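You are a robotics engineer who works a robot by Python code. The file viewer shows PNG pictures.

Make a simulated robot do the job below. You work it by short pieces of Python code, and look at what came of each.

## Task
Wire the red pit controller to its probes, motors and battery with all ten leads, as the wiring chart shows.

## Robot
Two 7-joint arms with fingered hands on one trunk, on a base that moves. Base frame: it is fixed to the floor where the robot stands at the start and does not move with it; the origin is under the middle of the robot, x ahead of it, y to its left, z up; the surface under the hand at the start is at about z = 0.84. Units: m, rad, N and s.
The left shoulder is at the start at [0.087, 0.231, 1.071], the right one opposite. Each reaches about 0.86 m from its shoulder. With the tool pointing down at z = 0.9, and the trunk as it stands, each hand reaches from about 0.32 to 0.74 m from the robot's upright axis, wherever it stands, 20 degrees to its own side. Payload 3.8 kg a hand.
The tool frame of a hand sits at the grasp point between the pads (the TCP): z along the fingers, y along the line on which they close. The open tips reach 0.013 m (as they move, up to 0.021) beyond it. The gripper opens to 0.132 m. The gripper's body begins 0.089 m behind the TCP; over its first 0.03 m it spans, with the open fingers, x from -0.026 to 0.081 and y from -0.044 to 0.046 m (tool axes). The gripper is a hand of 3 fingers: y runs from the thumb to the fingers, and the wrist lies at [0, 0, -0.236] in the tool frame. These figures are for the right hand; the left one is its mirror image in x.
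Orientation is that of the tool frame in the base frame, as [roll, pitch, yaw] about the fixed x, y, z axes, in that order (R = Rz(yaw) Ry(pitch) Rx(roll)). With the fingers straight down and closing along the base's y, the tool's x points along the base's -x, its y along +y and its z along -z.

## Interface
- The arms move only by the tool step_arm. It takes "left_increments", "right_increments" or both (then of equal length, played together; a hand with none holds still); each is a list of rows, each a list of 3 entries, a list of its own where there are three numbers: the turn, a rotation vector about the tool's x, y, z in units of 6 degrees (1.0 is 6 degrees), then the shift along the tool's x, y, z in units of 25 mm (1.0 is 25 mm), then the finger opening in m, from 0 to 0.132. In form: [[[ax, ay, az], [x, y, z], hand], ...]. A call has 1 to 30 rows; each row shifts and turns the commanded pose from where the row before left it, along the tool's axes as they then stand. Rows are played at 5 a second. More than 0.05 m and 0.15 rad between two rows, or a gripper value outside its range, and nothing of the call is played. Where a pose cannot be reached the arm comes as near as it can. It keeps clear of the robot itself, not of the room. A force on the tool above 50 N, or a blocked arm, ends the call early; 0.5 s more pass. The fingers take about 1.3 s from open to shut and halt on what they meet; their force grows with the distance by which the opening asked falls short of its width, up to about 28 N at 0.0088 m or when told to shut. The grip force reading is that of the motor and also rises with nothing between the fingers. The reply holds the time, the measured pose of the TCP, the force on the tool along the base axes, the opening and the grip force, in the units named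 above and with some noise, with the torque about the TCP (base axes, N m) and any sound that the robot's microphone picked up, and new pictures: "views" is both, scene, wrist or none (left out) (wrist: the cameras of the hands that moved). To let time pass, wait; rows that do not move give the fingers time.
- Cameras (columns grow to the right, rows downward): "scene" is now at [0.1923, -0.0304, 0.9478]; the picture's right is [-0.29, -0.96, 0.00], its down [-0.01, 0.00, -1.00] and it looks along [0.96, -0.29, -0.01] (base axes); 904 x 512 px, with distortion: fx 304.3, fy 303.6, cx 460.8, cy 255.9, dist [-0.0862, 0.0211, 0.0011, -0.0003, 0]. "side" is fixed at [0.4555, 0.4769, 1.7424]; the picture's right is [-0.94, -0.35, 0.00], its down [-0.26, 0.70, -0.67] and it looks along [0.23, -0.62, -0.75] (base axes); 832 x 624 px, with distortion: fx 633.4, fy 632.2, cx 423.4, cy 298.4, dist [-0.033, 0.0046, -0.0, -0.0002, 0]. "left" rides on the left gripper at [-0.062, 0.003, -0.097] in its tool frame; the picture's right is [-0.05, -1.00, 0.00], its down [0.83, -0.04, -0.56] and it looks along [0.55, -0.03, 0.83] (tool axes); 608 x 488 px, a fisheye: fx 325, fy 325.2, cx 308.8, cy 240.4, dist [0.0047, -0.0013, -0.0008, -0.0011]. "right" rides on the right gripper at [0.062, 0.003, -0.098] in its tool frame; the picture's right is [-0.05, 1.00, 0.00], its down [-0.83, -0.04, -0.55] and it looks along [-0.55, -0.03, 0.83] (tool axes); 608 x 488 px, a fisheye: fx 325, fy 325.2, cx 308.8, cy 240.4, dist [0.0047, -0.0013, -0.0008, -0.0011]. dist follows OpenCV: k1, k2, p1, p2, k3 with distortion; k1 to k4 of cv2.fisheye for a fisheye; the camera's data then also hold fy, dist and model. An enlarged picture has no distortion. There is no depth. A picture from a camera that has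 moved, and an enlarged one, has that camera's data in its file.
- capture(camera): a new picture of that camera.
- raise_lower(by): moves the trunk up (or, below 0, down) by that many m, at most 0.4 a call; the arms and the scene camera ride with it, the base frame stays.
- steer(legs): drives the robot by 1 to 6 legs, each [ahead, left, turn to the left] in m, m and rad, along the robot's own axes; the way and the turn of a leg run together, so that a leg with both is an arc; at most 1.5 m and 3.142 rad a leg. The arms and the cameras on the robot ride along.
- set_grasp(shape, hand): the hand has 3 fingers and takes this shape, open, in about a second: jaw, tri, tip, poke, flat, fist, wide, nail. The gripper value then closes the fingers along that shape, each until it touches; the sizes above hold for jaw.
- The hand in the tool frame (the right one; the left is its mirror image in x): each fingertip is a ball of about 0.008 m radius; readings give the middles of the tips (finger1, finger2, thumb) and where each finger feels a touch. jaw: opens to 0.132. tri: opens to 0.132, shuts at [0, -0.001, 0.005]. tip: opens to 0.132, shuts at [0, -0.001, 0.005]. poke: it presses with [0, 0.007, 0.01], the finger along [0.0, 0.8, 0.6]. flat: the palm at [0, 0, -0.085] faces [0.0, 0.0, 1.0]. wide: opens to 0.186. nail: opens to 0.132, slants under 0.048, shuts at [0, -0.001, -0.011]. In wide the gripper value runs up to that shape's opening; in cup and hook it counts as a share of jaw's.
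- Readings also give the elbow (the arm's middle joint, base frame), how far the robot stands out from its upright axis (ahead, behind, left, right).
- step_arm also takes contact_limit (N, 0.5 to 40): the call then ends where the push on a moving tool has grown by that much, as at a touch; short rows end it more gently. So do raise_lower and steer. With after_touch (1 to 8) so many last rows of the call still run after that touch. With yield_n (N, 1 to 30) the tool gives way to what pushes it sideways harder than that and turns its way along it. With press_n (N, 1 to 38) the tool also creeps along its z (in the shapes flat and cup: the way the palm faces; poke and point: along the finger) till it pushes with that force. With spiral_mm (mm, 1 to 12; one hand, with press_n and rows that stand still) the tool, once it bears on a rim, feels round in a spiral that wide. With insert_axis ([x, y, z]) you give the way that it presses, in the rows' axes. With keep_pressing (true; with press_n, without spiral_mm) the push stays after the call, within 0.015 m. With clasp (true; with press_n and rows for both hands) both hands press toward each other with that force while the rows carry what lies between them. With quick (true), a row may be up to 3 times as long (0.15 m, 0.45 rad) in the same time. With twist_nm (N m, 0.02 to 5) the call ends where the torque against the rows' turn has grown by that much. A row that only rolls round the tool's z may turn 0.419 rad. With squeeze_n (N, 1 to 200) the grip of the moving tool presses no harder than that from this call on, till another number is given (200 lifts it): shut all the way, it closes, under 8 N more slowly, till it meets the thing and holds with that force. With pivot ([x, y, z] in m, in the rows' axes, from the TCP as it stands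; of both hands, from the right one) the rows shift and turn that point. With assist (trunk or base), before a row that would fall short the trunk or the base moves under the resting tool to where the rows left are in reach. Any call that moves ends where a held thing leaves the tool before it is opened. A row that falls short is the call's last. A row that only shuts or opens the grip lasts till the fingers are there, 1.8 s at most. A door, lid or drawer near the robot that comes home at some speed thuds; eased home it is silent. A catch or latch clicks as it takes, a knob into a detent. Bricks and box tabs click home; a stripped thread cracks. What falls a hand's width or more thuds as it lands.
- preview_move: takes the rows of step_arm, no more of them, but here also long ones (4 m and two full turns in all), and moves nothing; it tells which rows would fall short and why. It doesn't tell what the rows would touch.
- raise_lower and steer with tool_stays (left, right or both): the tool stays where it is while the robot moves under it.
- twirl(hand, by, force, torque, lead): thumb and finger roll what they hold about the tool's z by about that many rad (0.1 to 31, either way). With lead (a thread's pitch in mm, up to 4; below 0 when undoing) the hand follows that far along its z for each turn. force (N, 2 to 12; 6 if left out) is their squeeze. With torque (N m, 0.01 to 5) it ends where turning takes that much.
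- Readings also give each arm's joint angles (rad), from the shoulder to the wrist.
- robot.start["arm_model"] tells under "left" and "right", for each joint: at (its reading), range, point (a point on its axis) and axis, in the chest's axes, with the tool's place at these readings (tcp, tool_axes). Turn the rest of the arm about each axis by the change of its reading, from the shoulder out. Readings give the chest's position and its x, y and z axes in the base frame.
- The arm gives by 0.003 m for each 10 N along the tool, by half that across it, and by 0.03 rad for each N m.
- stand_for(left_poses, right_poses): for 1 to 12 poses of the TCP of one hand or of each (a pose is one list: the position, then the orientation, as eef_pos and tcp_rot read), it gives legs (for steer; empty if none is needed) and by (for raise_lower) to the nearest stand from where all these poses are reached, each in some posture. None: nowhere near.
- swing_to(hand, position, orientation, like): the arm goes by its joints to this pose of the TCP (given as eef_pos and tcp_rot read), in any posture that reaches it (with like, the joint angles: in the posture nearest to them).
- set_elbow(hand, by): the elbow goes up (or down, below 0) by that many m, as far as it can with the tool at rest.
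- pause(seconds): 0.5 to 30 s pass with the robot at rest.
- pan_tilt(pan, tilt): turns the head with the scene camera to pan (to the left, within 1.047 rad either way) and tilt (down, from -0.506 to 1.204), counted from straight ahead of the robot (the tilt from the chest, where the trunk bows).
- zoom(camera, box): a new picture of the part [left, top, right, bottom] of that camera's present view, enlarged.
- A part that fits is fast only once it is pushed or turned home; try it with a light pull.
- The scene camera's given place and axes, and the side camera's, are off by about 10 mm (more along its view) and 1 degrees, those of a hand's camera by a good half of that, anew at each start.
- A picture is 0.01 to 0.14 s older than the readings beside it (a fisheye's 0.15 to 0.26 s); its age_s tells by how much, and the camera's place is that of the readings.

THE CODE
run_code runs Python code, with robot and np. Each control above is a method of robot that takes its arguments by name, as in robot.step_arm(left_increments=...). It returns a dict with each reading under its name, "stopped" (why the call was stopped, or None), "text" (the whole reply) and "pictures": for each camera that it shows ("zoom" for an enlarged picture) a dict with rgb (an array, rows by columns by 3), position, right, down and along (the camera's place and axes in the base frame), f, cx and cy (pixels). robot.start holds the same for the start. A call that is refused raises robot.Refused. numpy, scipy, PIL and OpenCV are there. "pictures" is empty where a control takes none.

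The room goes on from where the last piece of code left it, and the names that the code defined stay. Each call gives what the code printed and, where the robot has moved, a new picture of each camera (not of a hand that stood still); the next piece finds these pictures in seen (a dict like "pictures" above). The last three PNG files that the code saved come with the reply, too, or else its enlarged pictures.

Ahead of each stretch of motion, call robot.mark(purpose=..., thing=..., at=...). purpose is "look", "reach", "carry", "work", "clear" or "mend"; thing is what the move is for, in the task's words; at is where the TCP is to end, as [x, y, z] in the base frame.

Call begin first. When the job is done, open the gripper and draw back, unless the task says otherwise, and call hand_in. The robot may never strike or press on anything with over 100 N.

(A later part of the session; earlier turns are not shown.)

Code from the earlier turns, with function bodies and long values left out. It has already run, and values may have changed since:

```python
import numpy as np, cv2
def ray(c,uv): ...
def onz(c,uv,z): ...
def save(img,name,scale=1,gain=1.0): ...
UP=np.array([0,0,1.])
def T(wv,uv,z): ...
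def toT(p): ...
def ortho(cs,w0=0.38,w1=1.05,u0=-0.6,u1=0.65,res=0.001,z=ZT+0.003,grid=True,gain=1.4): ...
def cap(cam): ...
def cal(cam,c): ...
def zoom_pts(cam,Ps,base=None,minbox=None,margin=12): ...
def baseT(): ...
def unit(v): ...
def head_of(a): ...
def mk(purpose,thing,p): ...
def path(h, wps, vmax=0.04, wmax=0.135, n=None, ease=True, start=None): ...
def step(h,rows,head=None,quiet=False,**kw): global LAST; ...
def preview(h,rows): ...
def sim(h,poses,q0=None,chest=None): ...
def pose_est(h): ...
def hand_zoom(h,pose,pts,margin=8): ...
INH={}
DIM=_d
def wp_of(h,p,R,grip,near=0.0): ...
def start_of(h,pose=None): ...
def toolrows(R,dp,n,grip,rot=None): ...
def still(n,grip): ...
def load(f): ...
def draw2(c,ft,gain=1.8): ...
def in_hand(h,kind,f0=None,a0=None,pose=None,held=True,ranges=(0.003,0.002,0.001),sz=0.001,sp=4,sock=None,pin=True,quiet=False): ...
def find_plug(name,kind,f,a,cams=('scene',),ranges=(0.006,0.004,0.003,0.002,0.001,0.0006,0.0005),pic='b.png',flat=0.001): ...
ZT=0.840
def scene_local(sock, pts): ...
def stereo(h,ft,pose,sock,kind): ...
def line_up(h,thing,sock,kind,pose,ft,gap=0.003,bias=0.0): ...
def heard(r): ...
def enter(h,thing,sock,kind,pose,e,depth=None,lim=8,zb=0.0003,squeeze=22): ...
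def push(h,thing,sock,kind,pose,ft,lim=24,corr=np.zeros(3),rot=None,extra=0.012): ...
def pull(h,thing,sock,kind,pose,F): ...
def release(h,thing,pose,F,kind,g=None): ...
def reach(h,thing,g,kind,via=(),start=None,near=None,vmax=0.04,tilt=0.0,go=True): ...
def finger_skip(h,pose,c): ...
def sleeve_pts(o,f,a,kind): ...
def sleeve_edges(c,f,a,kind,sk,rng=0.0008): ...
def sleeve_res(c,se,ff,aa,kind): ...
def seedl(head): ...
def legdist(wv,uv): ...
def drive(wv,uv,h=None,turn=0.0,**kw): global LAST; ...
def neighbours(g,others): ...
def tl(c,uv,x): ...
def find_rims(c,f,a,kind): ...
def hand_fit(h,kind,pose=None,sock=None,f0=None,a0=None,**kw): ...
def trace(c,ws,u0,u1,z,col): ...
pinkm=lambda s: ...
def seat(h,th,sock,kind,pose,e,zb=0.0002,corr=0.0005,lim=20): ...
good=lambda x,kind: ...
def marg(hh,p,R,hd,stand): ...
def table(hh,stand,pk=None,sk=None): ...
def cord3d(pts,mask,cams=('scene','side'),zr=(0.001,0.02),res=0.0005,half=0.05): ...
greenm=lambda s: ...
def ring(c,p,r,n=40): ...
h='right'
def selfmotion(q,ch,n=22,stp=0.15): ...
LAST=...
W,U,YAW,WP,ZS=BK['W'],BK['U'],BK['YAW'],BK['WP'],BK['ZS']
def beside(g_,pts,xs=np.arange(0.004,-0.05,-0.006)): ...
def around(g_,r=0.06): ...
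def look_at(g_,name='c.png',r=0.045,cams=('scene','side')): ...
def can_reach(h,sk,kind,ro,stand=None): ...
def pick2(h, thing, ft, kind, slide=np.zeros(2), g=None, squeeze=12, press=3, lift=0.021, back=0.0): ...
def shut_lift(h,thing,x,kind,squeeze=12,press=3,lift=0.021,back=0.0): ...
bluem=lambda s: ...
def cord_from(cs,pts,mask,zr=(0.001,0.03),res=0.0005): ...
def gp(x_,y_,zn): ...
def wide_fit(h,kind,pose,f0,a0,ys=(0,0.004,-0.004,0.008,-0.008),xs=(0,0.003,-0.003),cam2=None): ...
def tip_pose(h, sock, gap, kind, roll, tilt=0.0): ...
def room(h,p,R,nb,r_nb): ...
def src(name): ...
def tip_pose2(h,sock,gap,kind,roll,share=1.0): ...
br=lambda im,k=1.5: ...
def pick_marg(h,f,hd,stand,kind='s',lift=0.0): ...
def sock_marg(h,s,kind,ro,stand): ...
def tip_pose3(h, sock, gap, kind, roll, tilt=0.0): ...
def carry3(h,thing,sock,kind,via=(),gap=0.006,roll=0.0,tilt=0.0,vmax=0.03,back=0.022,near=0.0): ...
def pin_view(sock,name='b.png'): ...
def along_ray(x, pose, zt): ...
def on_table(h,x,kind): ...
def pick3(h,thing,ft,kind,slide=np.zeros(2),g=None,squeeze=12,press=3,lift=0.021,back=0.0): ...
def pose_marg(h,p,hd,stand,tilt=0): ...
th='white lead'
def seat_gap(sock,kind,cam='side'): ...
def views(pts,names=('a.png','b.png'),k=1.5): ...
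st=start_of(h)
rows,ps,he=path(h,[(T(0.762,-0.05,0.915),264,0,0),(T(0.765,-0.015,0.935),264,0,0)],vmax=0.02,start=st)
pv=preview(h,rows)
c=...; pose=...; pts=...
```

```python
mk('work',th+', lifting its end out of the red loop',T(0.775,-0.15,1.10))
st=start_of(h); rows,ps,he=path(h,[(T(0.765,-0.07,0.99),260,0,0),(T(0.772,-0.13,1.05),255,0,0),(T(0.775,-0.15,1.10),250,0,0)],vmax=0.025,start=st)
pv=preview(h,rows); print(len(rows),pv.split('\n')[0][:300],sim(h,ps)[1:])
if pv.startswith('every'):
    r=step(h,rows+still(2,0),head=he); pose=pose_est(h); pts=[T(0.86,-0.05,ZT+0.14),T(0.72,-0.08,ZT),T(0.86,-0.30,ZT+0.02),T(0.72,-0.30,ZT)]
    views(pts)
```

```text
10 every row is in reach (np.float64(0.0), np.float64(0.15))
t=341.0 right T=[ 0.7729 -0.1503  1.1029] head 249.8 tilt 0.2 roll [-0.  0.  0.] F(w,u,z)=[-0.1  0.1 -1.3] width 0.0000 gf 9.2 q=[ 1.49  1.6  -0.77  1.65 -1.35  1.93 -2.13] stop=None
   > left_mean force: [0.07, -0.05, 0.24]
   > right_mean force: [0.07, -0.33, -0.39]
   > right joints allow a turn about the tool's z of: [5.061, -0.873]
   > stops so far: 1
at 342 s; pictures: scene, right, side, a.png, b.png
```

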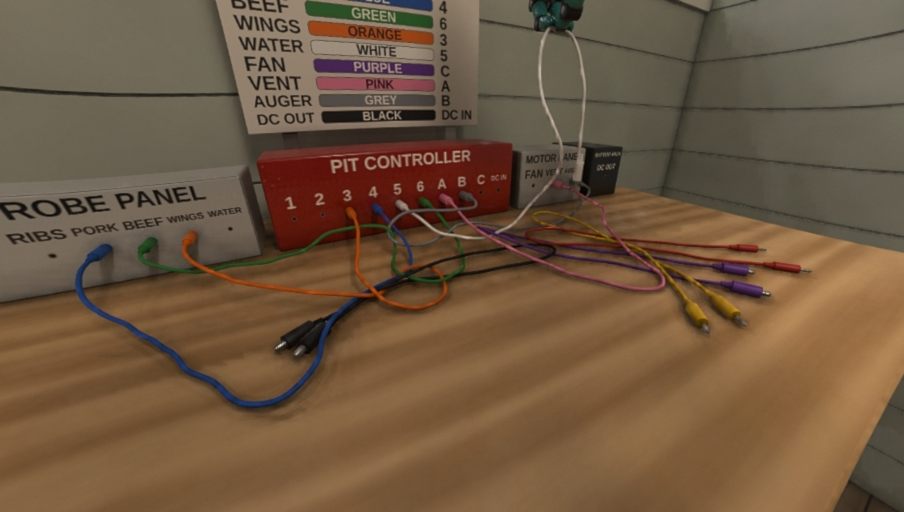

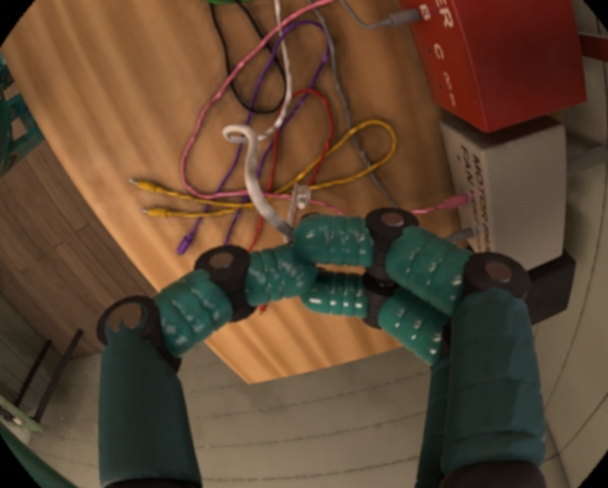

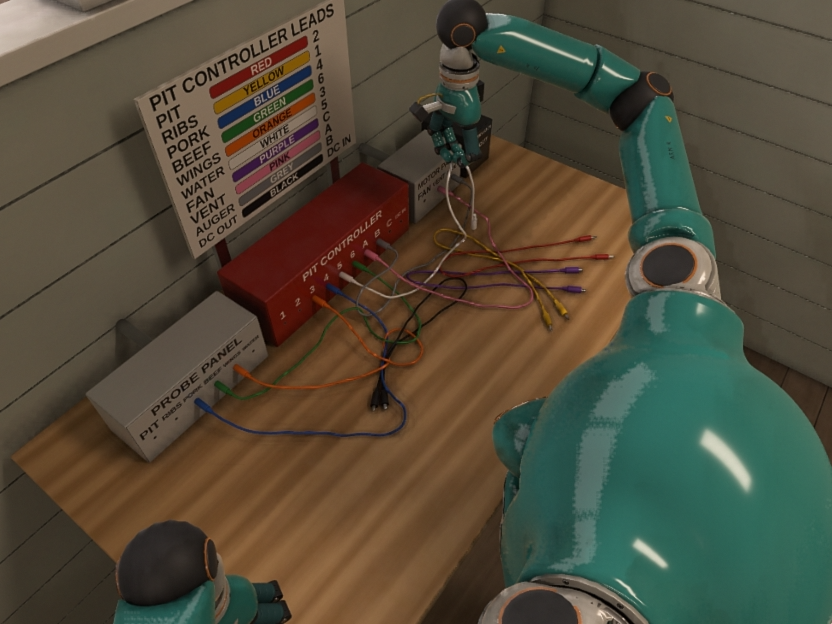

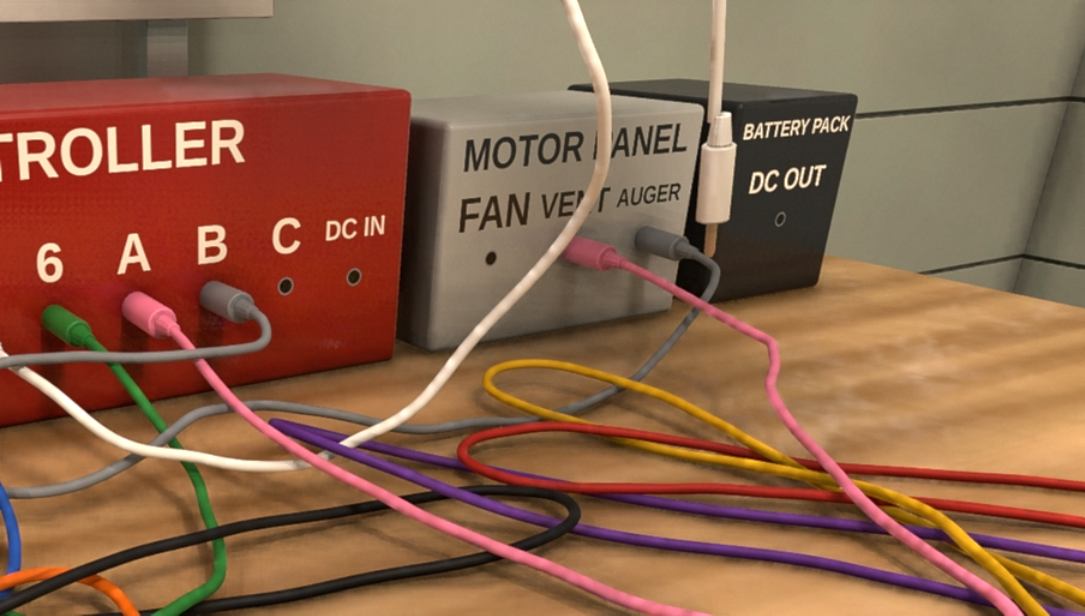

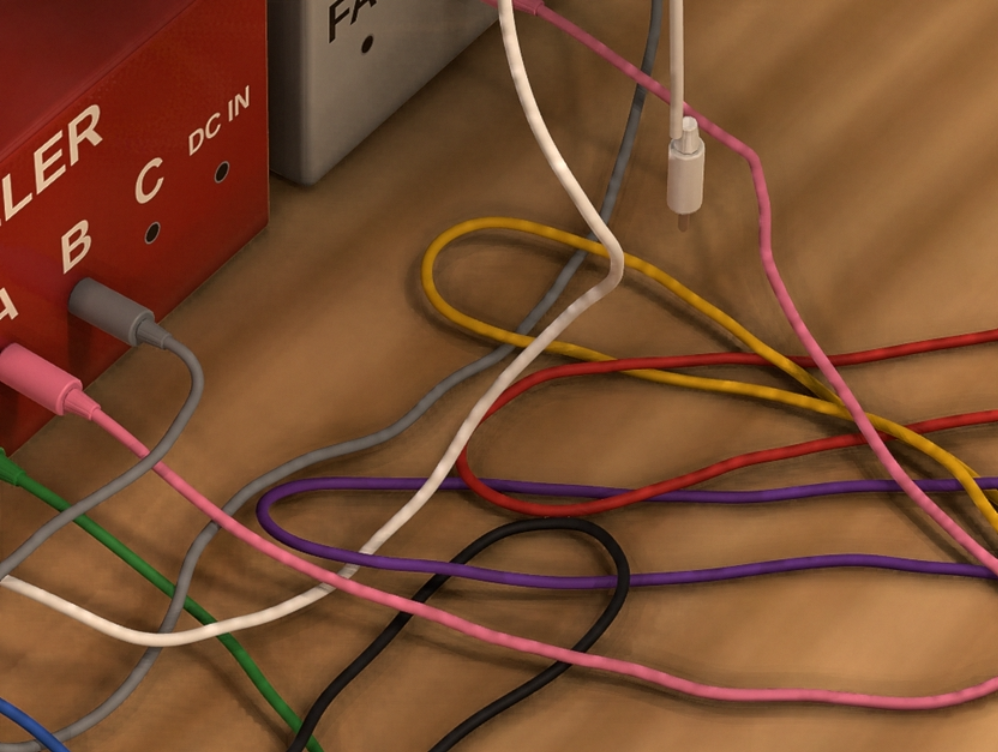

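```python
zs=[cal('side',zoom_pts('side',[T(w,u,ZT) for w in (0.45,0.92) for u in us])) for us in ((0.0,0.5),(-0.5,0.0))]
im=ortho(zs[:1],w0=0.42,w1=0.93,u0=-0.1,u1=0.6,res=0.0007,z=ZT+0.003); save(im,'a.png')
im=ortho(zs[1:],w0=0.42,w1=0.93,u0=-0.6,u1=0.1,res=0.0007,z=ZT+0.003); save(im,'b.png')
b=tuple(baseT()); print(b)
for q,hd in (((0.74,0.26),95),((0.72,0.3),100),((0.6,0.35),110),((0.62,-0.02),195)):
    print(q,pose_marg(h,T(q[0],q[1],0.837),hd,b),pose_marg(h,T(q[0],q[1]-0.03,1.06),hd,b))
```

```text
(np.float64(0.2697885313245873), np.float64(0.19486651422376847), np.float64(9.377757604414485))
(0.74, 0.26) 0.76 0.51
(0.72, 0.3) 0.77 0.52
(0.6, 0.35) 0.72 0.57
(0.62, -0.02) 0.1 0.16
at 345 s; pictures: a.png, b.png
```

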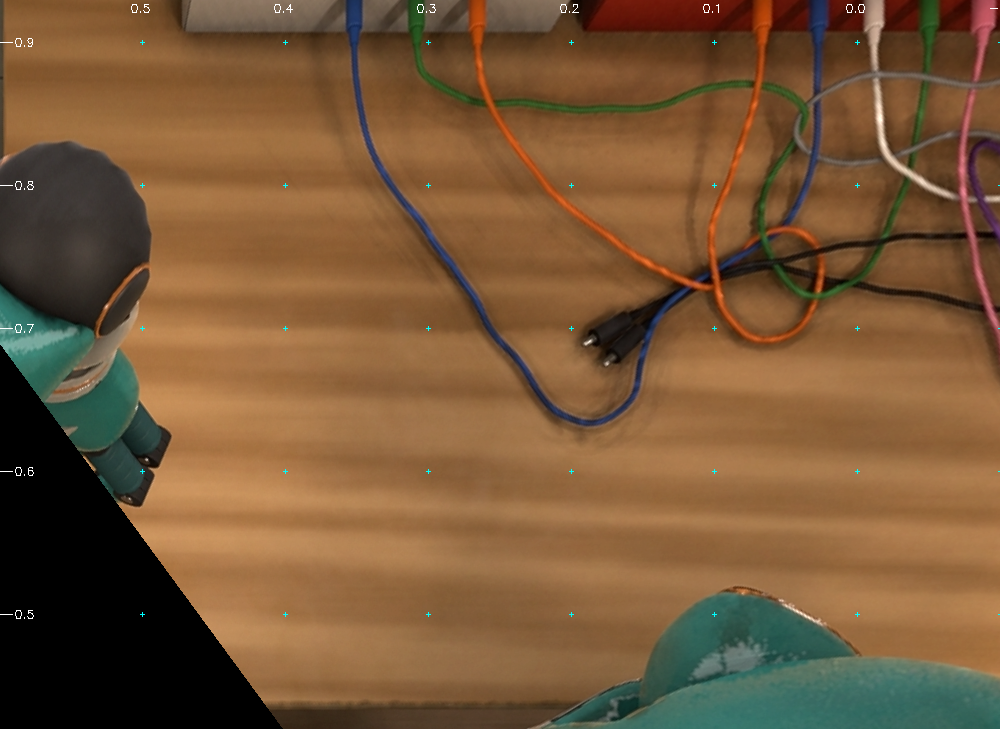

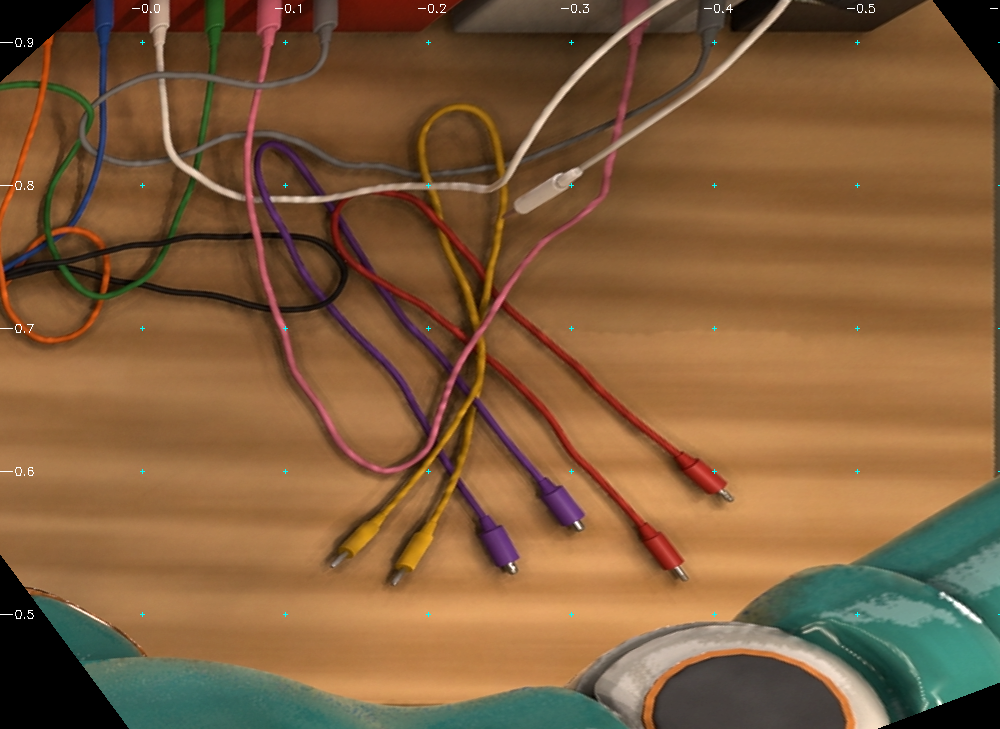

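```python
for q,hd in (((0.61,0.08),140),((0.60,0.12),130),((0.59,0.16),125),((0.62,0.04),150),((0.63,0.0),160),((0.57,0.22),110),((0.55,0.3),100),((0.55,0.4),100),((0.52,0.45),90),((0.7,0.45),60)):
    print(q,hd,pose_marg(h,T(q[0],q[1],0.837),hd,b),pose_marg(h,T(q[0],q[1],0.9),hd,b),pose_marg(h,T(q[0]+0.02,q[1]-0.02,1.06),hd,b))
print(LAST['right_elbow'],toT(np.array(LAST['chest position'])))
```

```text
(0.61, 0.08) 140 0.14 0.09 0.22
(0.6, 0.12) 130 0.17 0.12 0.24
(0.59, 0.16) 125 0.22 0.18 0.28
(0.62, 0.04) 150 0.12 0.08 0.22
(0.63, 0.0) 160 0.14 0.09 0.25
(0.57, 0.22) 110 0.32 0.28 0.35
(0.55, 0.3) 100 0.53 0.49 0.54
(0.55, 0.4) 100 0.53 0.59 0.57
(0.52, 0.45) 90 0.36 0.42 0.57
(0.7, 0.45) 60 0.36 0.43 0.43
[0.4314, -0.4344, 1.2276] [0.2801 0.1947 1.1524]
at 345 s; pictures: none, as the robot has not moved
```

```python
mk('carry',th+', its freed end to a clear spot',T(0.72,-0.01,0.89))
st=start_of(h); rows,ps,he=path(h,[(T(0.70,-0.03,1.10),200,0,0),(T(0.625,0.08,1.075),135,0,0)],vmax=0.025,start=st)
pv=preview(h,rows); print(len(rows),pv.split('\n')[0][:300],sim(h,ps)[1:])
if pv.startswith('every'):
    r=step(h,rows+still(2,0),head=he); pose=pose_est(h)
```

```text
16 every row is in reach (np.float64(0.0), np.float64(0.1))
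t=349.1 right T=[0.6231 0.0819 1.0728] head 135.2 tilt -0.1 roll [ 0.2 -0.   0. ] F(w,u,z)=[-0.   0.1  0.3] width 0.0000 gf 9.4 q=[ 1.82  1.27 -0.97  2.26 -1.14  1.73  0.85] stop=None
   > left_mean force: [0.65, 0.39, 0.14]
   > right_mean force: [0.25, -0.26, -0.43]
   > right joints allow a turn about the tool's z of: [2.269, -3.84]
   > stops so far: 1
at 349 s; pictures: scene, right, side
```

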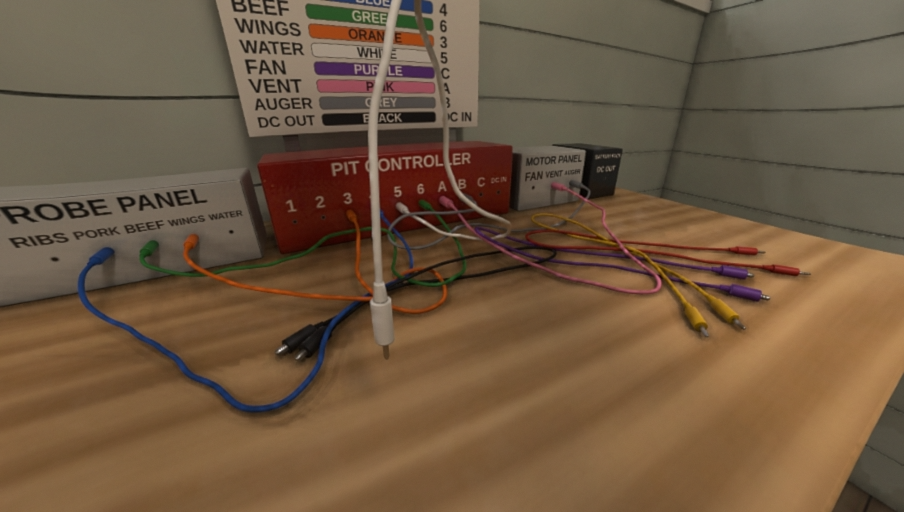

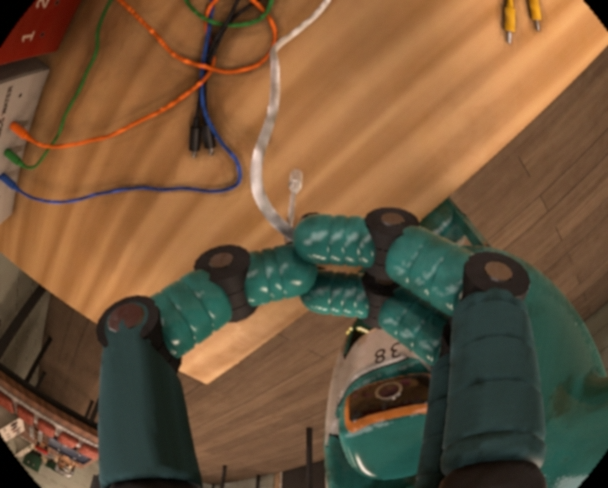

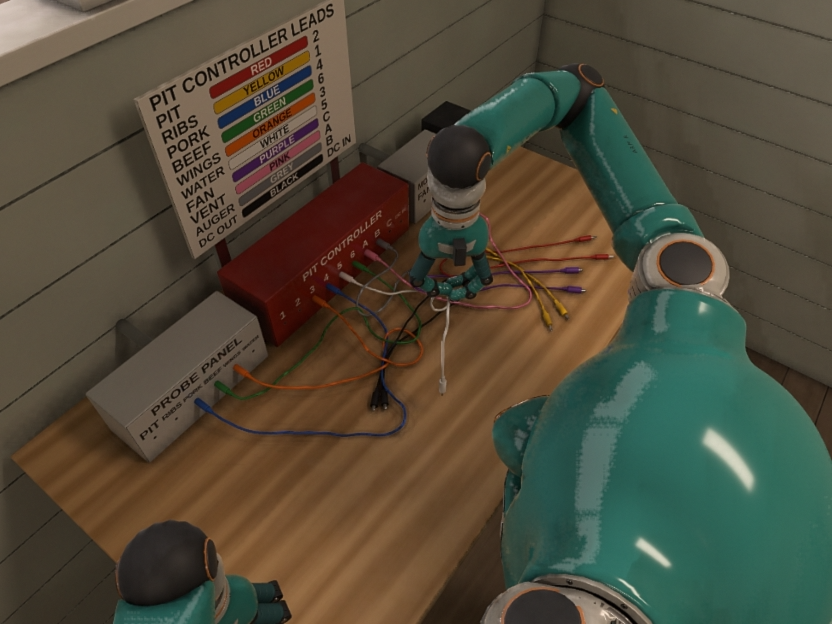

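```python
cs_,cd_=cal('scene',seen['scene']),cal('side',seen['side'])
def tri2(c1,p1,c2,p2):
    a,b_=unit(np.ravel(ray(c1,p1))),unit(np.ravel(ray(c2,p2))); A=np.column_stack([a,-b_]); t=np.linalg.lstsq(A,c2['position']-c1['position'],rcond=None)[0]
    P1,P2=c1['position']+a*t[0],c2['position']+b_*t[1]; return (P1+P2)/2,np.linalg.norm(P1-P2)
tip,er=tri2(cs_,(386,359),cd_,(443,394)); print(toT(tip),er)
t_=toT(tip); p0=toT(pose[0]); dz=t_[2]-ZT; dr=np.array([0.68,-0.73])
wp=lambda s,z:(T(p0[0]+dr[0]*s,p0[1]+dr[1]*s,z),135,0,0)
st=start_of(h); rows,ps,he=path(h,[wp(0.003,p0[2]-dz-0.003),wp(0.04,p0[2]-dz-0.035),wp(0.09,ZT+0.115),wp(0.13,ZT+0.05)],vmax=0.025,start=st)
pv=preview(h,rows); print(len(rows),pv.split('\n')[0][:300],sim(h,ps)[1:])
if pv.startswith('every') and 0<dz<0.04:
    r=step(h,rows+still(1,0),head=he); pose=pose_est(h)
```

```text
[0.5981 0.1242 0.889 ] 0.002743583543671993
11 every row is in reach (np.float64(0.0), np.float64(0.18))
at 352 s; pictures: scene, side
```

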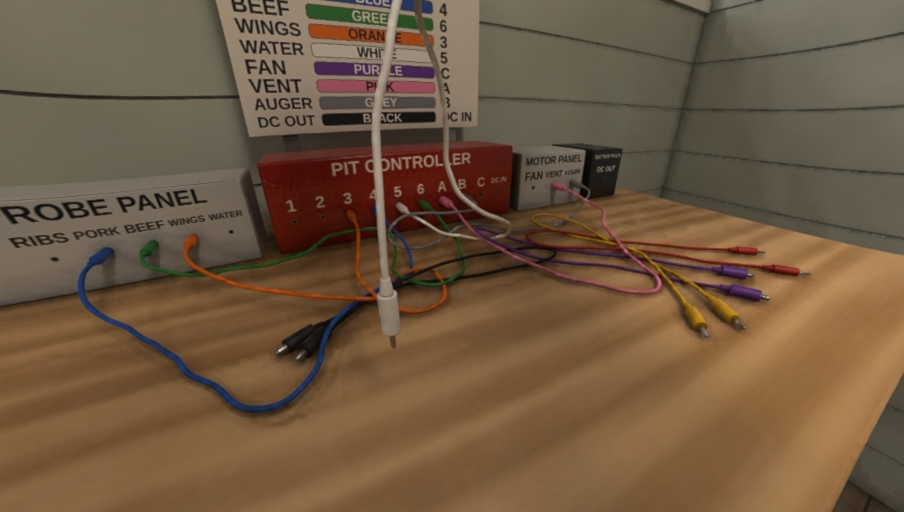

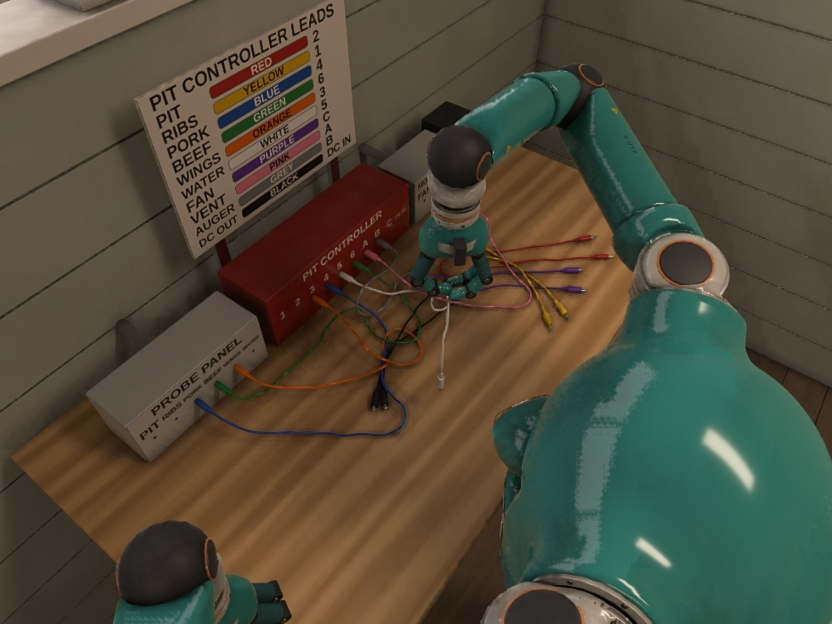

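```python
st=start_of(h); rows,ps,he=path(h,[wp(0.0,p0[2]-dz-0.002),wp(0.025,p0[2]-dz-0.035),wp(0.07,ZT+0.10),wp(0.105,ZT+0.045)],vmax=0.022,start=st)
r=step(h,rows+still(1,0),head=he); pose=pose_est(h)
```

```text
t=354.9 right T=[0.697  0.0036 0.8871] head 134.7 tilt -0.1 roll [-0.1 -0.  -0. ] F(w,u,z)=[ 0.8 -0.8  0.5] width 0.0000 gf 8.9 q=[ 1.39  1.39 -1.18  2.17 -1.61  1.42  0.49] stop=None
   > right joints allow a turn about the tool's z of: [2.443, -3.491]
   > stops so far: 1
at 355 s; pictures: scene, right, side
```

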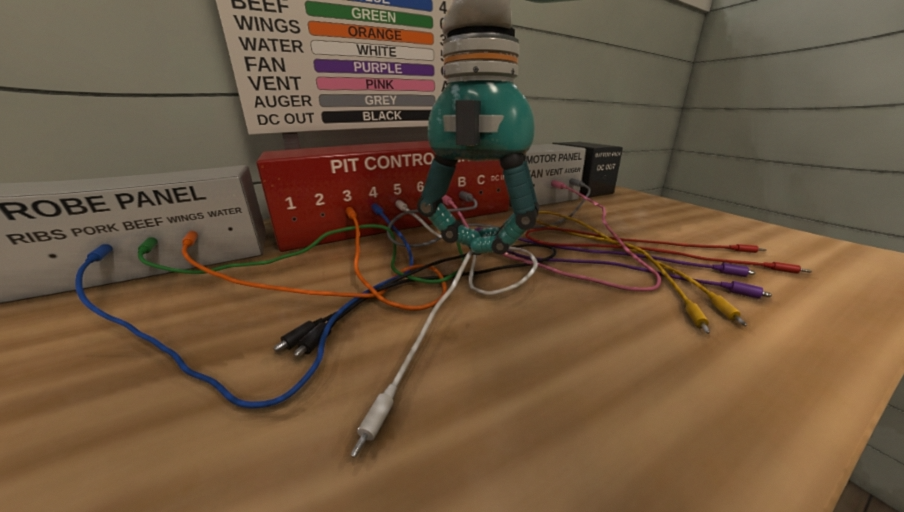

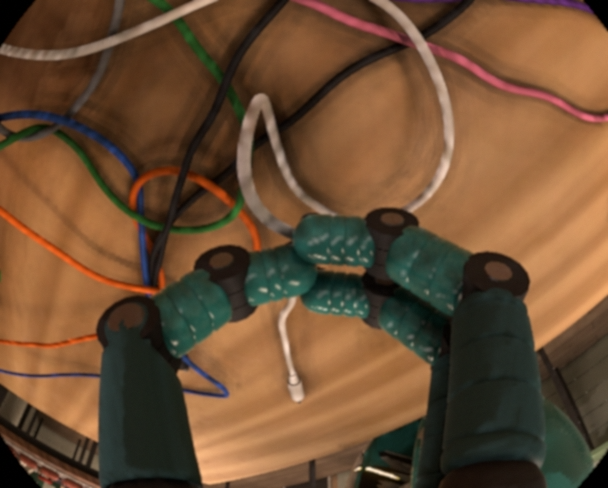

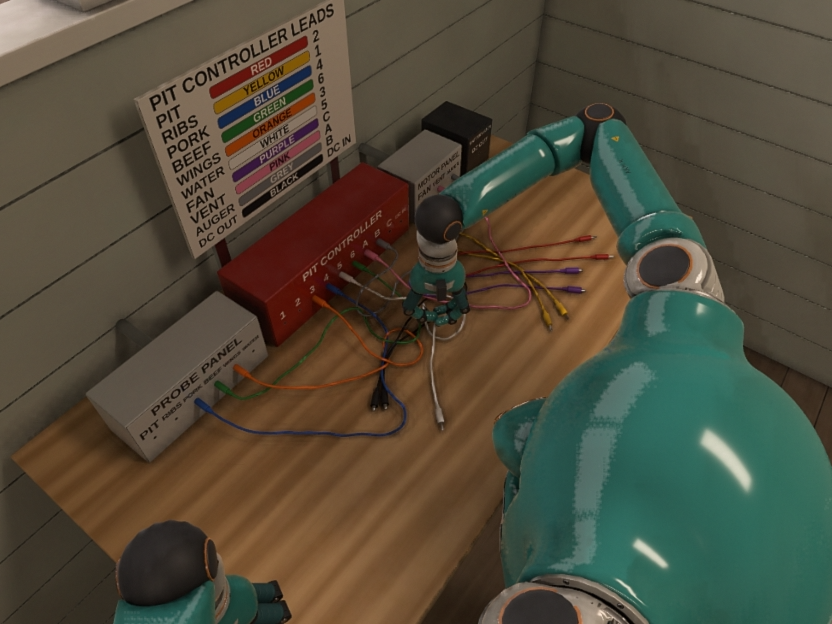

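```python
cs_=cal('scene',cap('scene')); f0=onz(cs_,(366,433),ZT+0.0055)[0]; a0=unit(f0-onz(cs_,(386,398),ZT+0.0055)[0]); print(toT(f0),head_of(a0))
gW=find_plug('W2','s',f0,a0,cams=('scene',),pic='b.png'); b=tuple(baseT())
print(pick_marg(h,gW['f'],head_of(gW['a'])[0],b),pick_marg(h,gW['f'],head_of(gW['a'])[0],b,lift=0.05),pick_marg(h,gW['f']+W*0.025,head_of(gW['a'])[0],b,lift=0.05))
```

```text
[0.5858 0.1454 0.8455] (np.float64(136.7497243711564), np.float64(0.0))
W2 f(T)=[0.5851 0.1459 0.8454] head 136.4 pitch -0.0 n=63 rms=0.06
0.19 0.15 0.23
at 355 s; pictures: b.png
```

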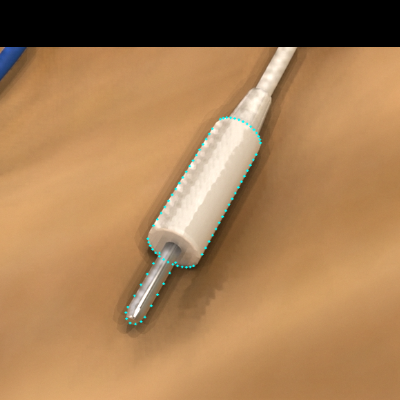

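```python
mk('clear',th,pose[0]+UP*0.02); r=step(h,toolrows(pose[1],-UP*0.008,1,0.022)+still(2,0.022),quiet=True); print(r[h+'_width'],heard(r))
st=start_of(h); rows,ps,he=path(h,[(st[0]+UP*0.025+U*0.015-W*0.01,135,0,0.022),(T(0.64,0.085,0.905),137,0,0.022)],start=st); th='white lead plug'; mk('reach',th,gW['f'])
r=step(h,rows+still(1,0.022),head=he)
gW=find_plug('W2','s',gW['f'],gW['a'],cams=('scene',),ranges=(0.012,0.008,0.006,0.004,0.003,0.002,0.001,0.0006),pic='b.png')
```

```text
0.02 []
t=357.3 right T=[0.6397 0.086  0.906 ] head 137.0 tilt -0.2 roll [ 0.3 -0.   0. ] F(w,u,z)=[-0.6  0.6 -0.8] width 0.0204 gf 0.2 q=[ 1.49  1.18 -1.18  2.32 -1.62  1.52  0.82] stop=None
   > right joints allow a turn about the tool's z of: [2.094, -3.84]
   > stops so far: 1
W2 f(T)=[0.5732 0.1511 0.8454] head 128.9 pitch 0.0 n=20 rms=0.15
at 358 s; pictures: scene, right, side, b.png
```

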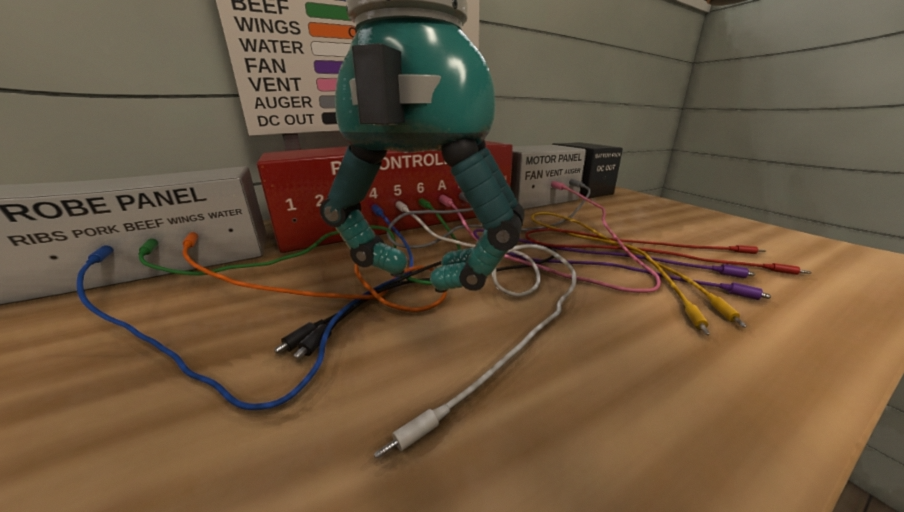

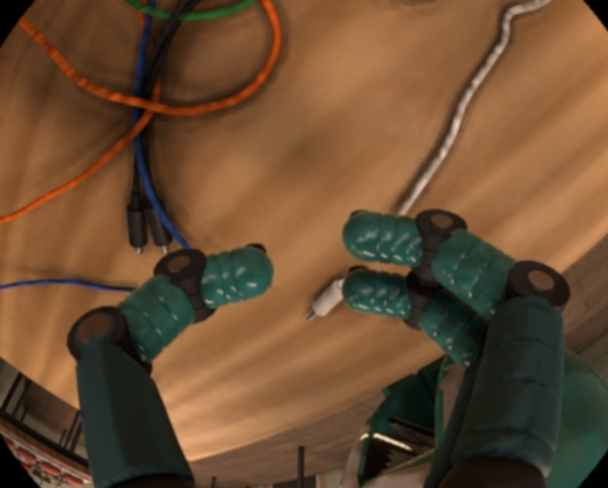

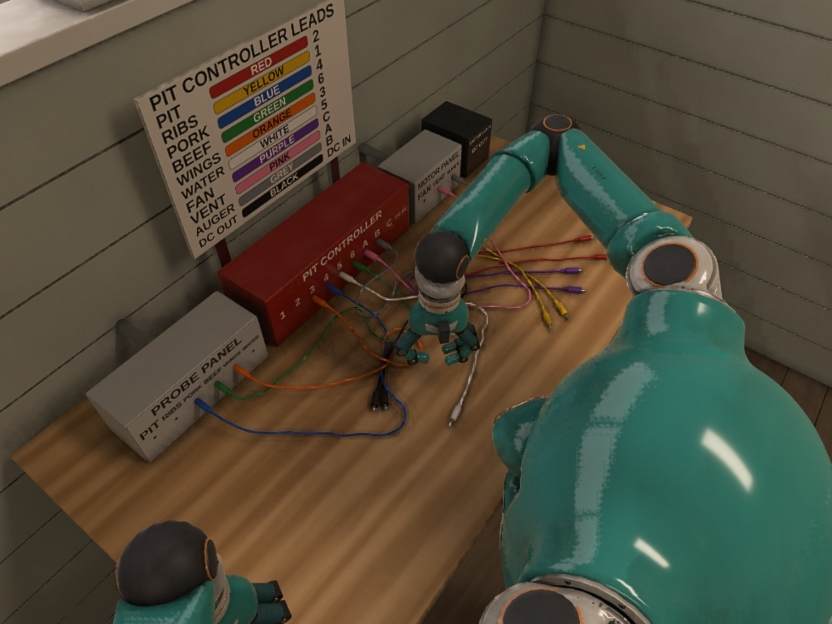

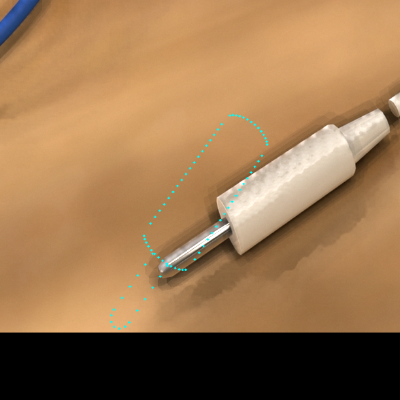

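```python
open('lib28.py','w').write('''
def from_px(name,kind,pf,pr,cam='scene',pic='b.png',cams=None):
    c=cal(cam,cap(cam)); z=ZT+DIM[kind]['rb']; f0=onz(c,pf,z)[0]; a0=unit(f0-onz(c,pr,z)[0])
    return find_plug(name,kind,f0,a0,cams=cams or (cam,),pic=pic)

def views(pts,names=('a.png','b.png'),k=1.5):
    for c_,n in zip(('scene','side'),names):
        z=cal(c_,zoom_pts(c_,pts)); save(cv2.resize(br(z['rgb'],k),None,fx=1.2,fy=1.2),n)
''')
exec(open('lib28.py').read())
gW=from_px('W2','s',(399,441),(433,417)); hdW=head_of(gW['a'])[0]; print(pick_marg(h,gW['f'],hdW,b),pick_marg(h,gW['f'],hdW,b,lift=0.04))
```

```text
W2 f(T)=[0.5744 0.1281 0.8455] head 101.7 pitch -0.0 n=65 rms=0.06
0.08 0.05
at 358 s; pictures: b.png
```

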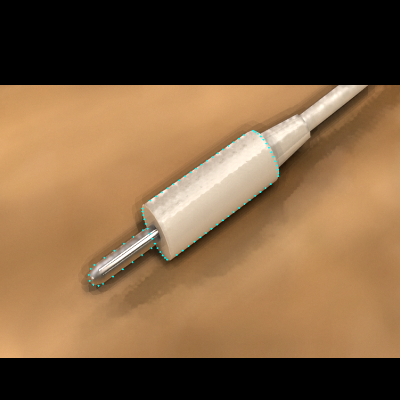

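```python
ft=reach(h,th,gW,'s',near=110)
if ft is not None: ft=on_table(h,ft,'s')
```

```text
6 every row is in reach | sim (np.float64(0.0), np.float64(0.05))
t=359.2 right T=[0.5762 0.106  0.85  ] head 104.0 tilt -0.0 roll [-0.1  0.   0. ] F(w,u,z)=[ 0.3 -0.4 -0.3] width 0.0204 gf 0.1 q=[ 1.4   1.03 -1.29  2.45 -1.83  1.52  1.64] stop=None
   > right joints allow a turn about the tool's z of: [1.396, -4.712]
   > stops so far: 1
in hand f [-21.7  -2.8   9.5] yaw -2.9 pitch -1.6 tip [-35.6  -3.5   9.9] n 57 rms 0.02 sleeve 10 rims [(26.25, -0.412), (36.05, -0.04)]
f(T)=[0.5737 0.1276 0.84  ] head 101.2 pitch -1.6 n=57 rms=0.02
on table: f [-17.9  -2.5   4.4]
at 359 s; pictures: scene, right, side, a.png
```

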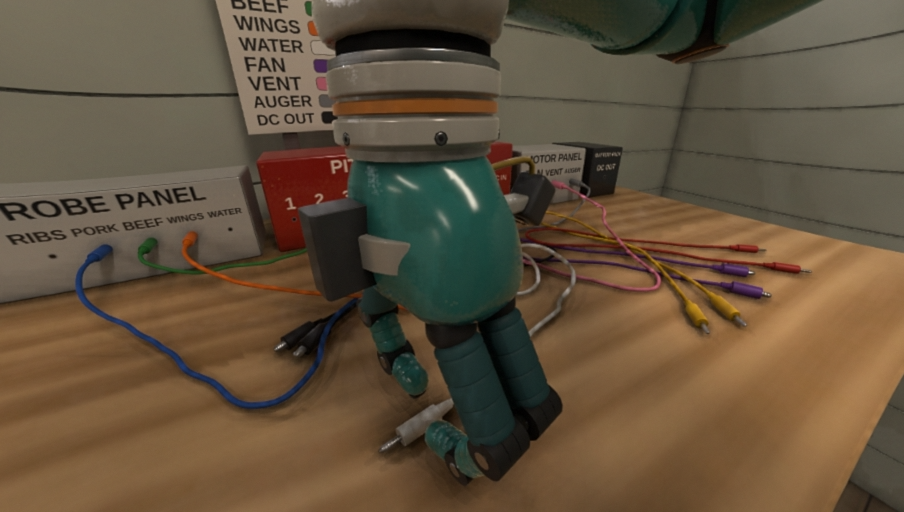

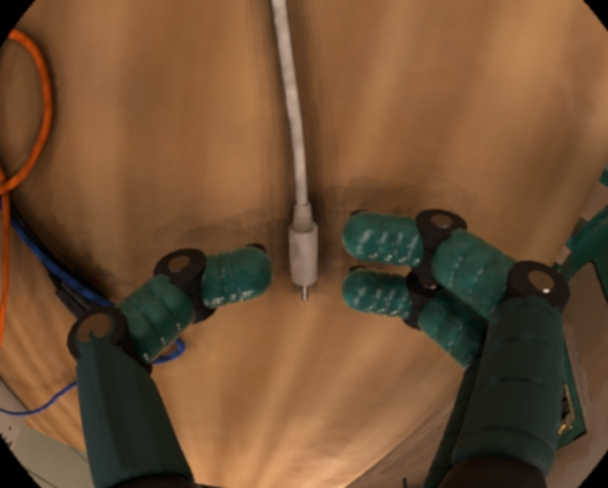

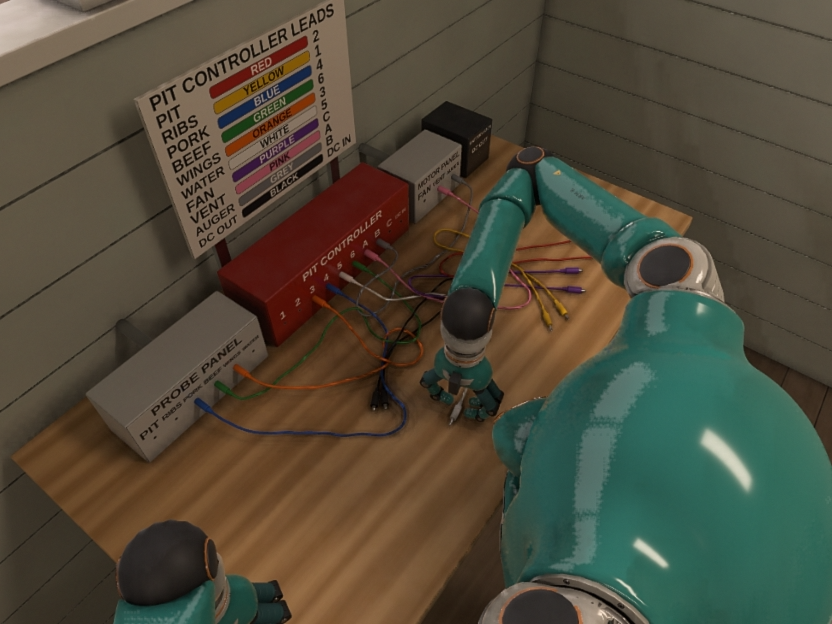

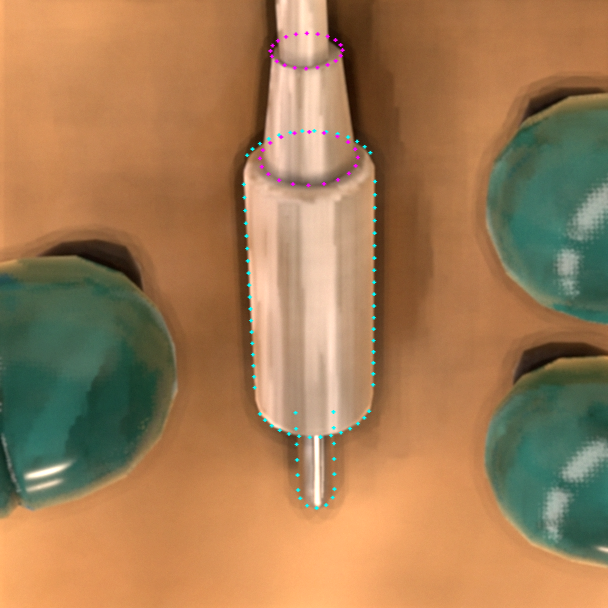

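```python
ft['ft']=np.array([-0.0218,-0.0027,0.0045]); x=pick3(h,th,ft,'s'); print(x['ok'])
```

```text
down T [0.577  0.1045 0.837 ] F [ 0.8 -0.7  3. ] [[0.0115, 0.0168, -0.0032], [-0.0111, 0.0156, -0.003], [-0.0004, -0.0185, -0.0035]] None
in hand f [-22.6  -3.4  -9.6] yaw -2.5 pitch -0.8 tip [-36.5  -4.   -9.5] n 58 rms 0.04 sleeve 10 rims [(26.2, -0.47), (36.05, -0.043)]
ahead of the grip point by 1.7 mm
shut: width 0.0065 gf 12.1 [[0.0113, 0.0045, -0.0072], [-0.0109, 0.0066, -0.0087], [0.0003, -0.0063, -0.0101]]
lifted: width 0.0041 gf 12.1 F [-0.2  0.2  0.1]
in hand f [-22.7  -1.5  -7.8] yaw 2.3 pitch 1.3 n 27 rms 0.09
True
at 363 s; pictures: scene, right, side, a.png
```

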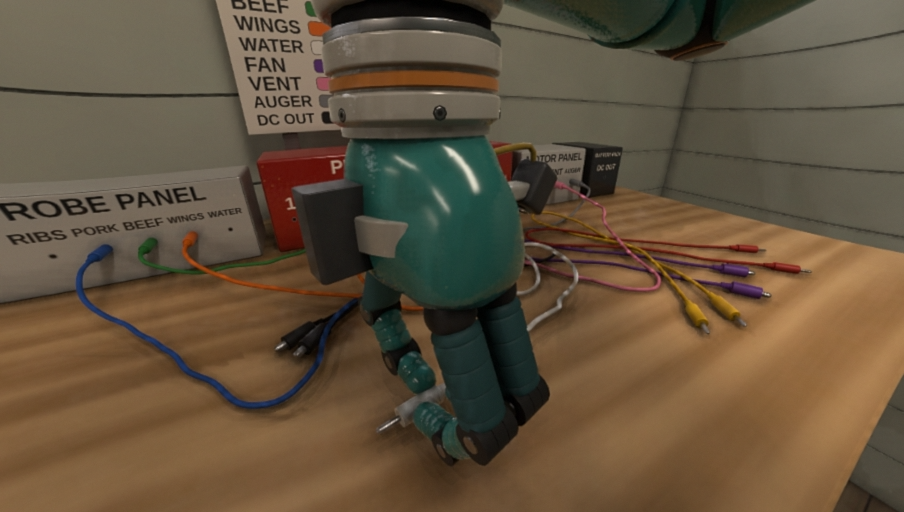

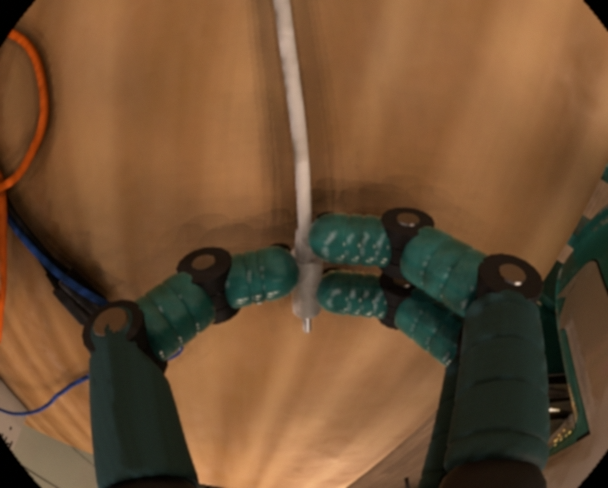

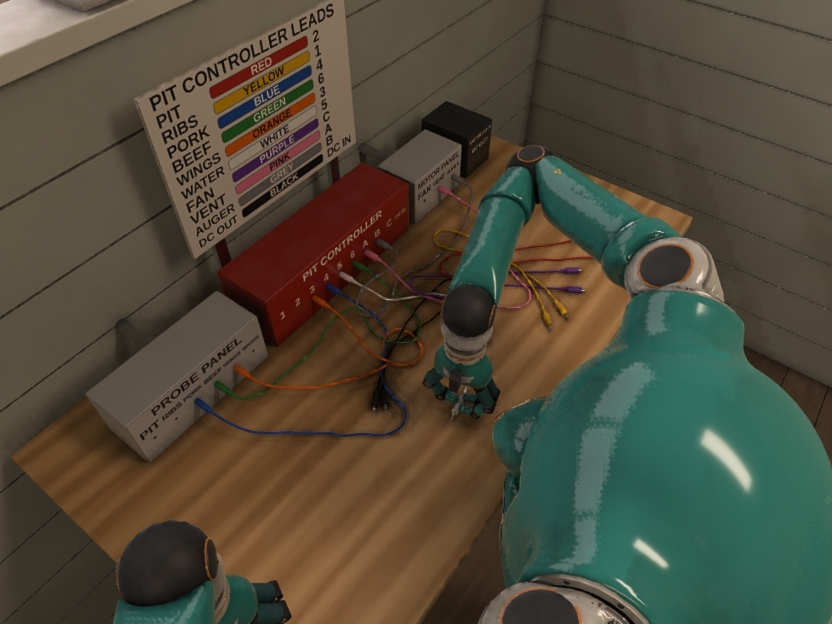

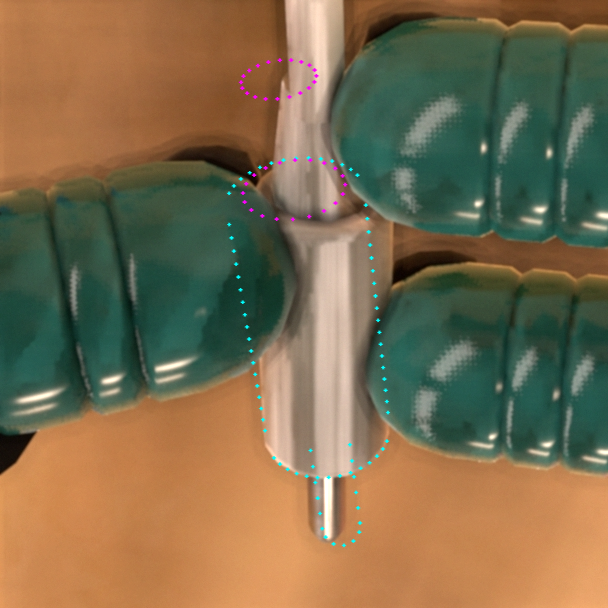

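```python
x=in_hand(h,'s',np.array([-0.0225,-0.0018,-0.0078]),unit(np.array([-1,np.radians(-2.5),-0.02])),ranges=(0.0008,0.0006)); save(draw2(x['cs'][0],x),'c.png')
if abs(np.degrees(x['at'][1])+2.5)<2: INH[h]=(x['ft'],x['at'])
else: INH[h]=(np.array([-0.0225,-0.0018,-0.0078]),unit(np.array([-1,np.radians(-2.5),-0.02])))
p_,R_=tip_pose3(h,'WATER',0.006,'s',11,0); e_=wp_of(h,p_,R_,0.0); print(toT(p_),e_[1:],room(h,p_,R_,'WINGS',0.0055))
via=[(T(0.62,0.16,0.915),85,0,0.0),(T(0.76,0.235,0.925),35,0,0.0,e_[4]*0.6)]
out=carry3(h,th,'WATER','s',via=via,roll=11)
pose,ft,e=out; dv=stereo(h,ft,pose,'WATER','s')
```

```text
in hand f [-22.2  -1.7  -8.1] yaw -2.9 pitch 0.0 tip [-36.1  -2.4  -8.1] n 29 rms 0.06 sleeve 5 rims [(26.15, -0.393)]
[0.8674 0.2446 0.877 ] (np.float64(2.9541831494188004), np.float64(0.5739614379312442), 0.0, array([-0.1917,  0.0002,  0.0019])) [np.float64(5.5), np.float64(8.0), np.float64(7.0), np.float64(62.6), np.float64(52.8)]
16 every row is in reach | sim (np.float64(0.0), np.float64(0.08))
t=367.3 right T=[0.8665 0.2464 0.8779] head 3.5 tilt 0.8 roll [-11.1   0.    0.2] F(w,u,z)=[-0.7 -0.  -0.3] width 0.0039 gf 11.7 q=[ 1.59  0.58 -1.13  1.11 -1.65  1.41  2.51] stop=None
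   > left_mean force: [0.01, 0.01, -0.06]
   > right_mean force: [0.17, -0.53, -0.33]
   > right_touch: [[0.0111, 0.0028, -0.0088], [-0.0106, 0.0033, -0.0091], [0.0004, -0.007, -0.0102]]
   > right joints allow a turn about the tool's z of: [0.524, -5.411]
   > stops so far: 1
localize ['PIT', 'RIBS', 'WATER', '2'] shift [ 1.9  0.8 -0.3] res 0.1
in hand f [-22.1  -1.4  -8.1] yaw -2.2 pitch 0.7 tip [-36.   -2.   -8.3] n 28 rms 0.04 sleeve 5 rims [(26.15, -0.454), (36.1, -0.02)]
tip - socket (w,u,z) mm [-4.8  3.6  1. ] face gap 18.7 head 1.0 pitch 1.1
scene off [-1.8 -0.6] depth along the hand camera ray (mm): [-0.6 -0.6 -0.3]
at 372 s; pictures: scene, right, side, c.png, a.png, b.png
```

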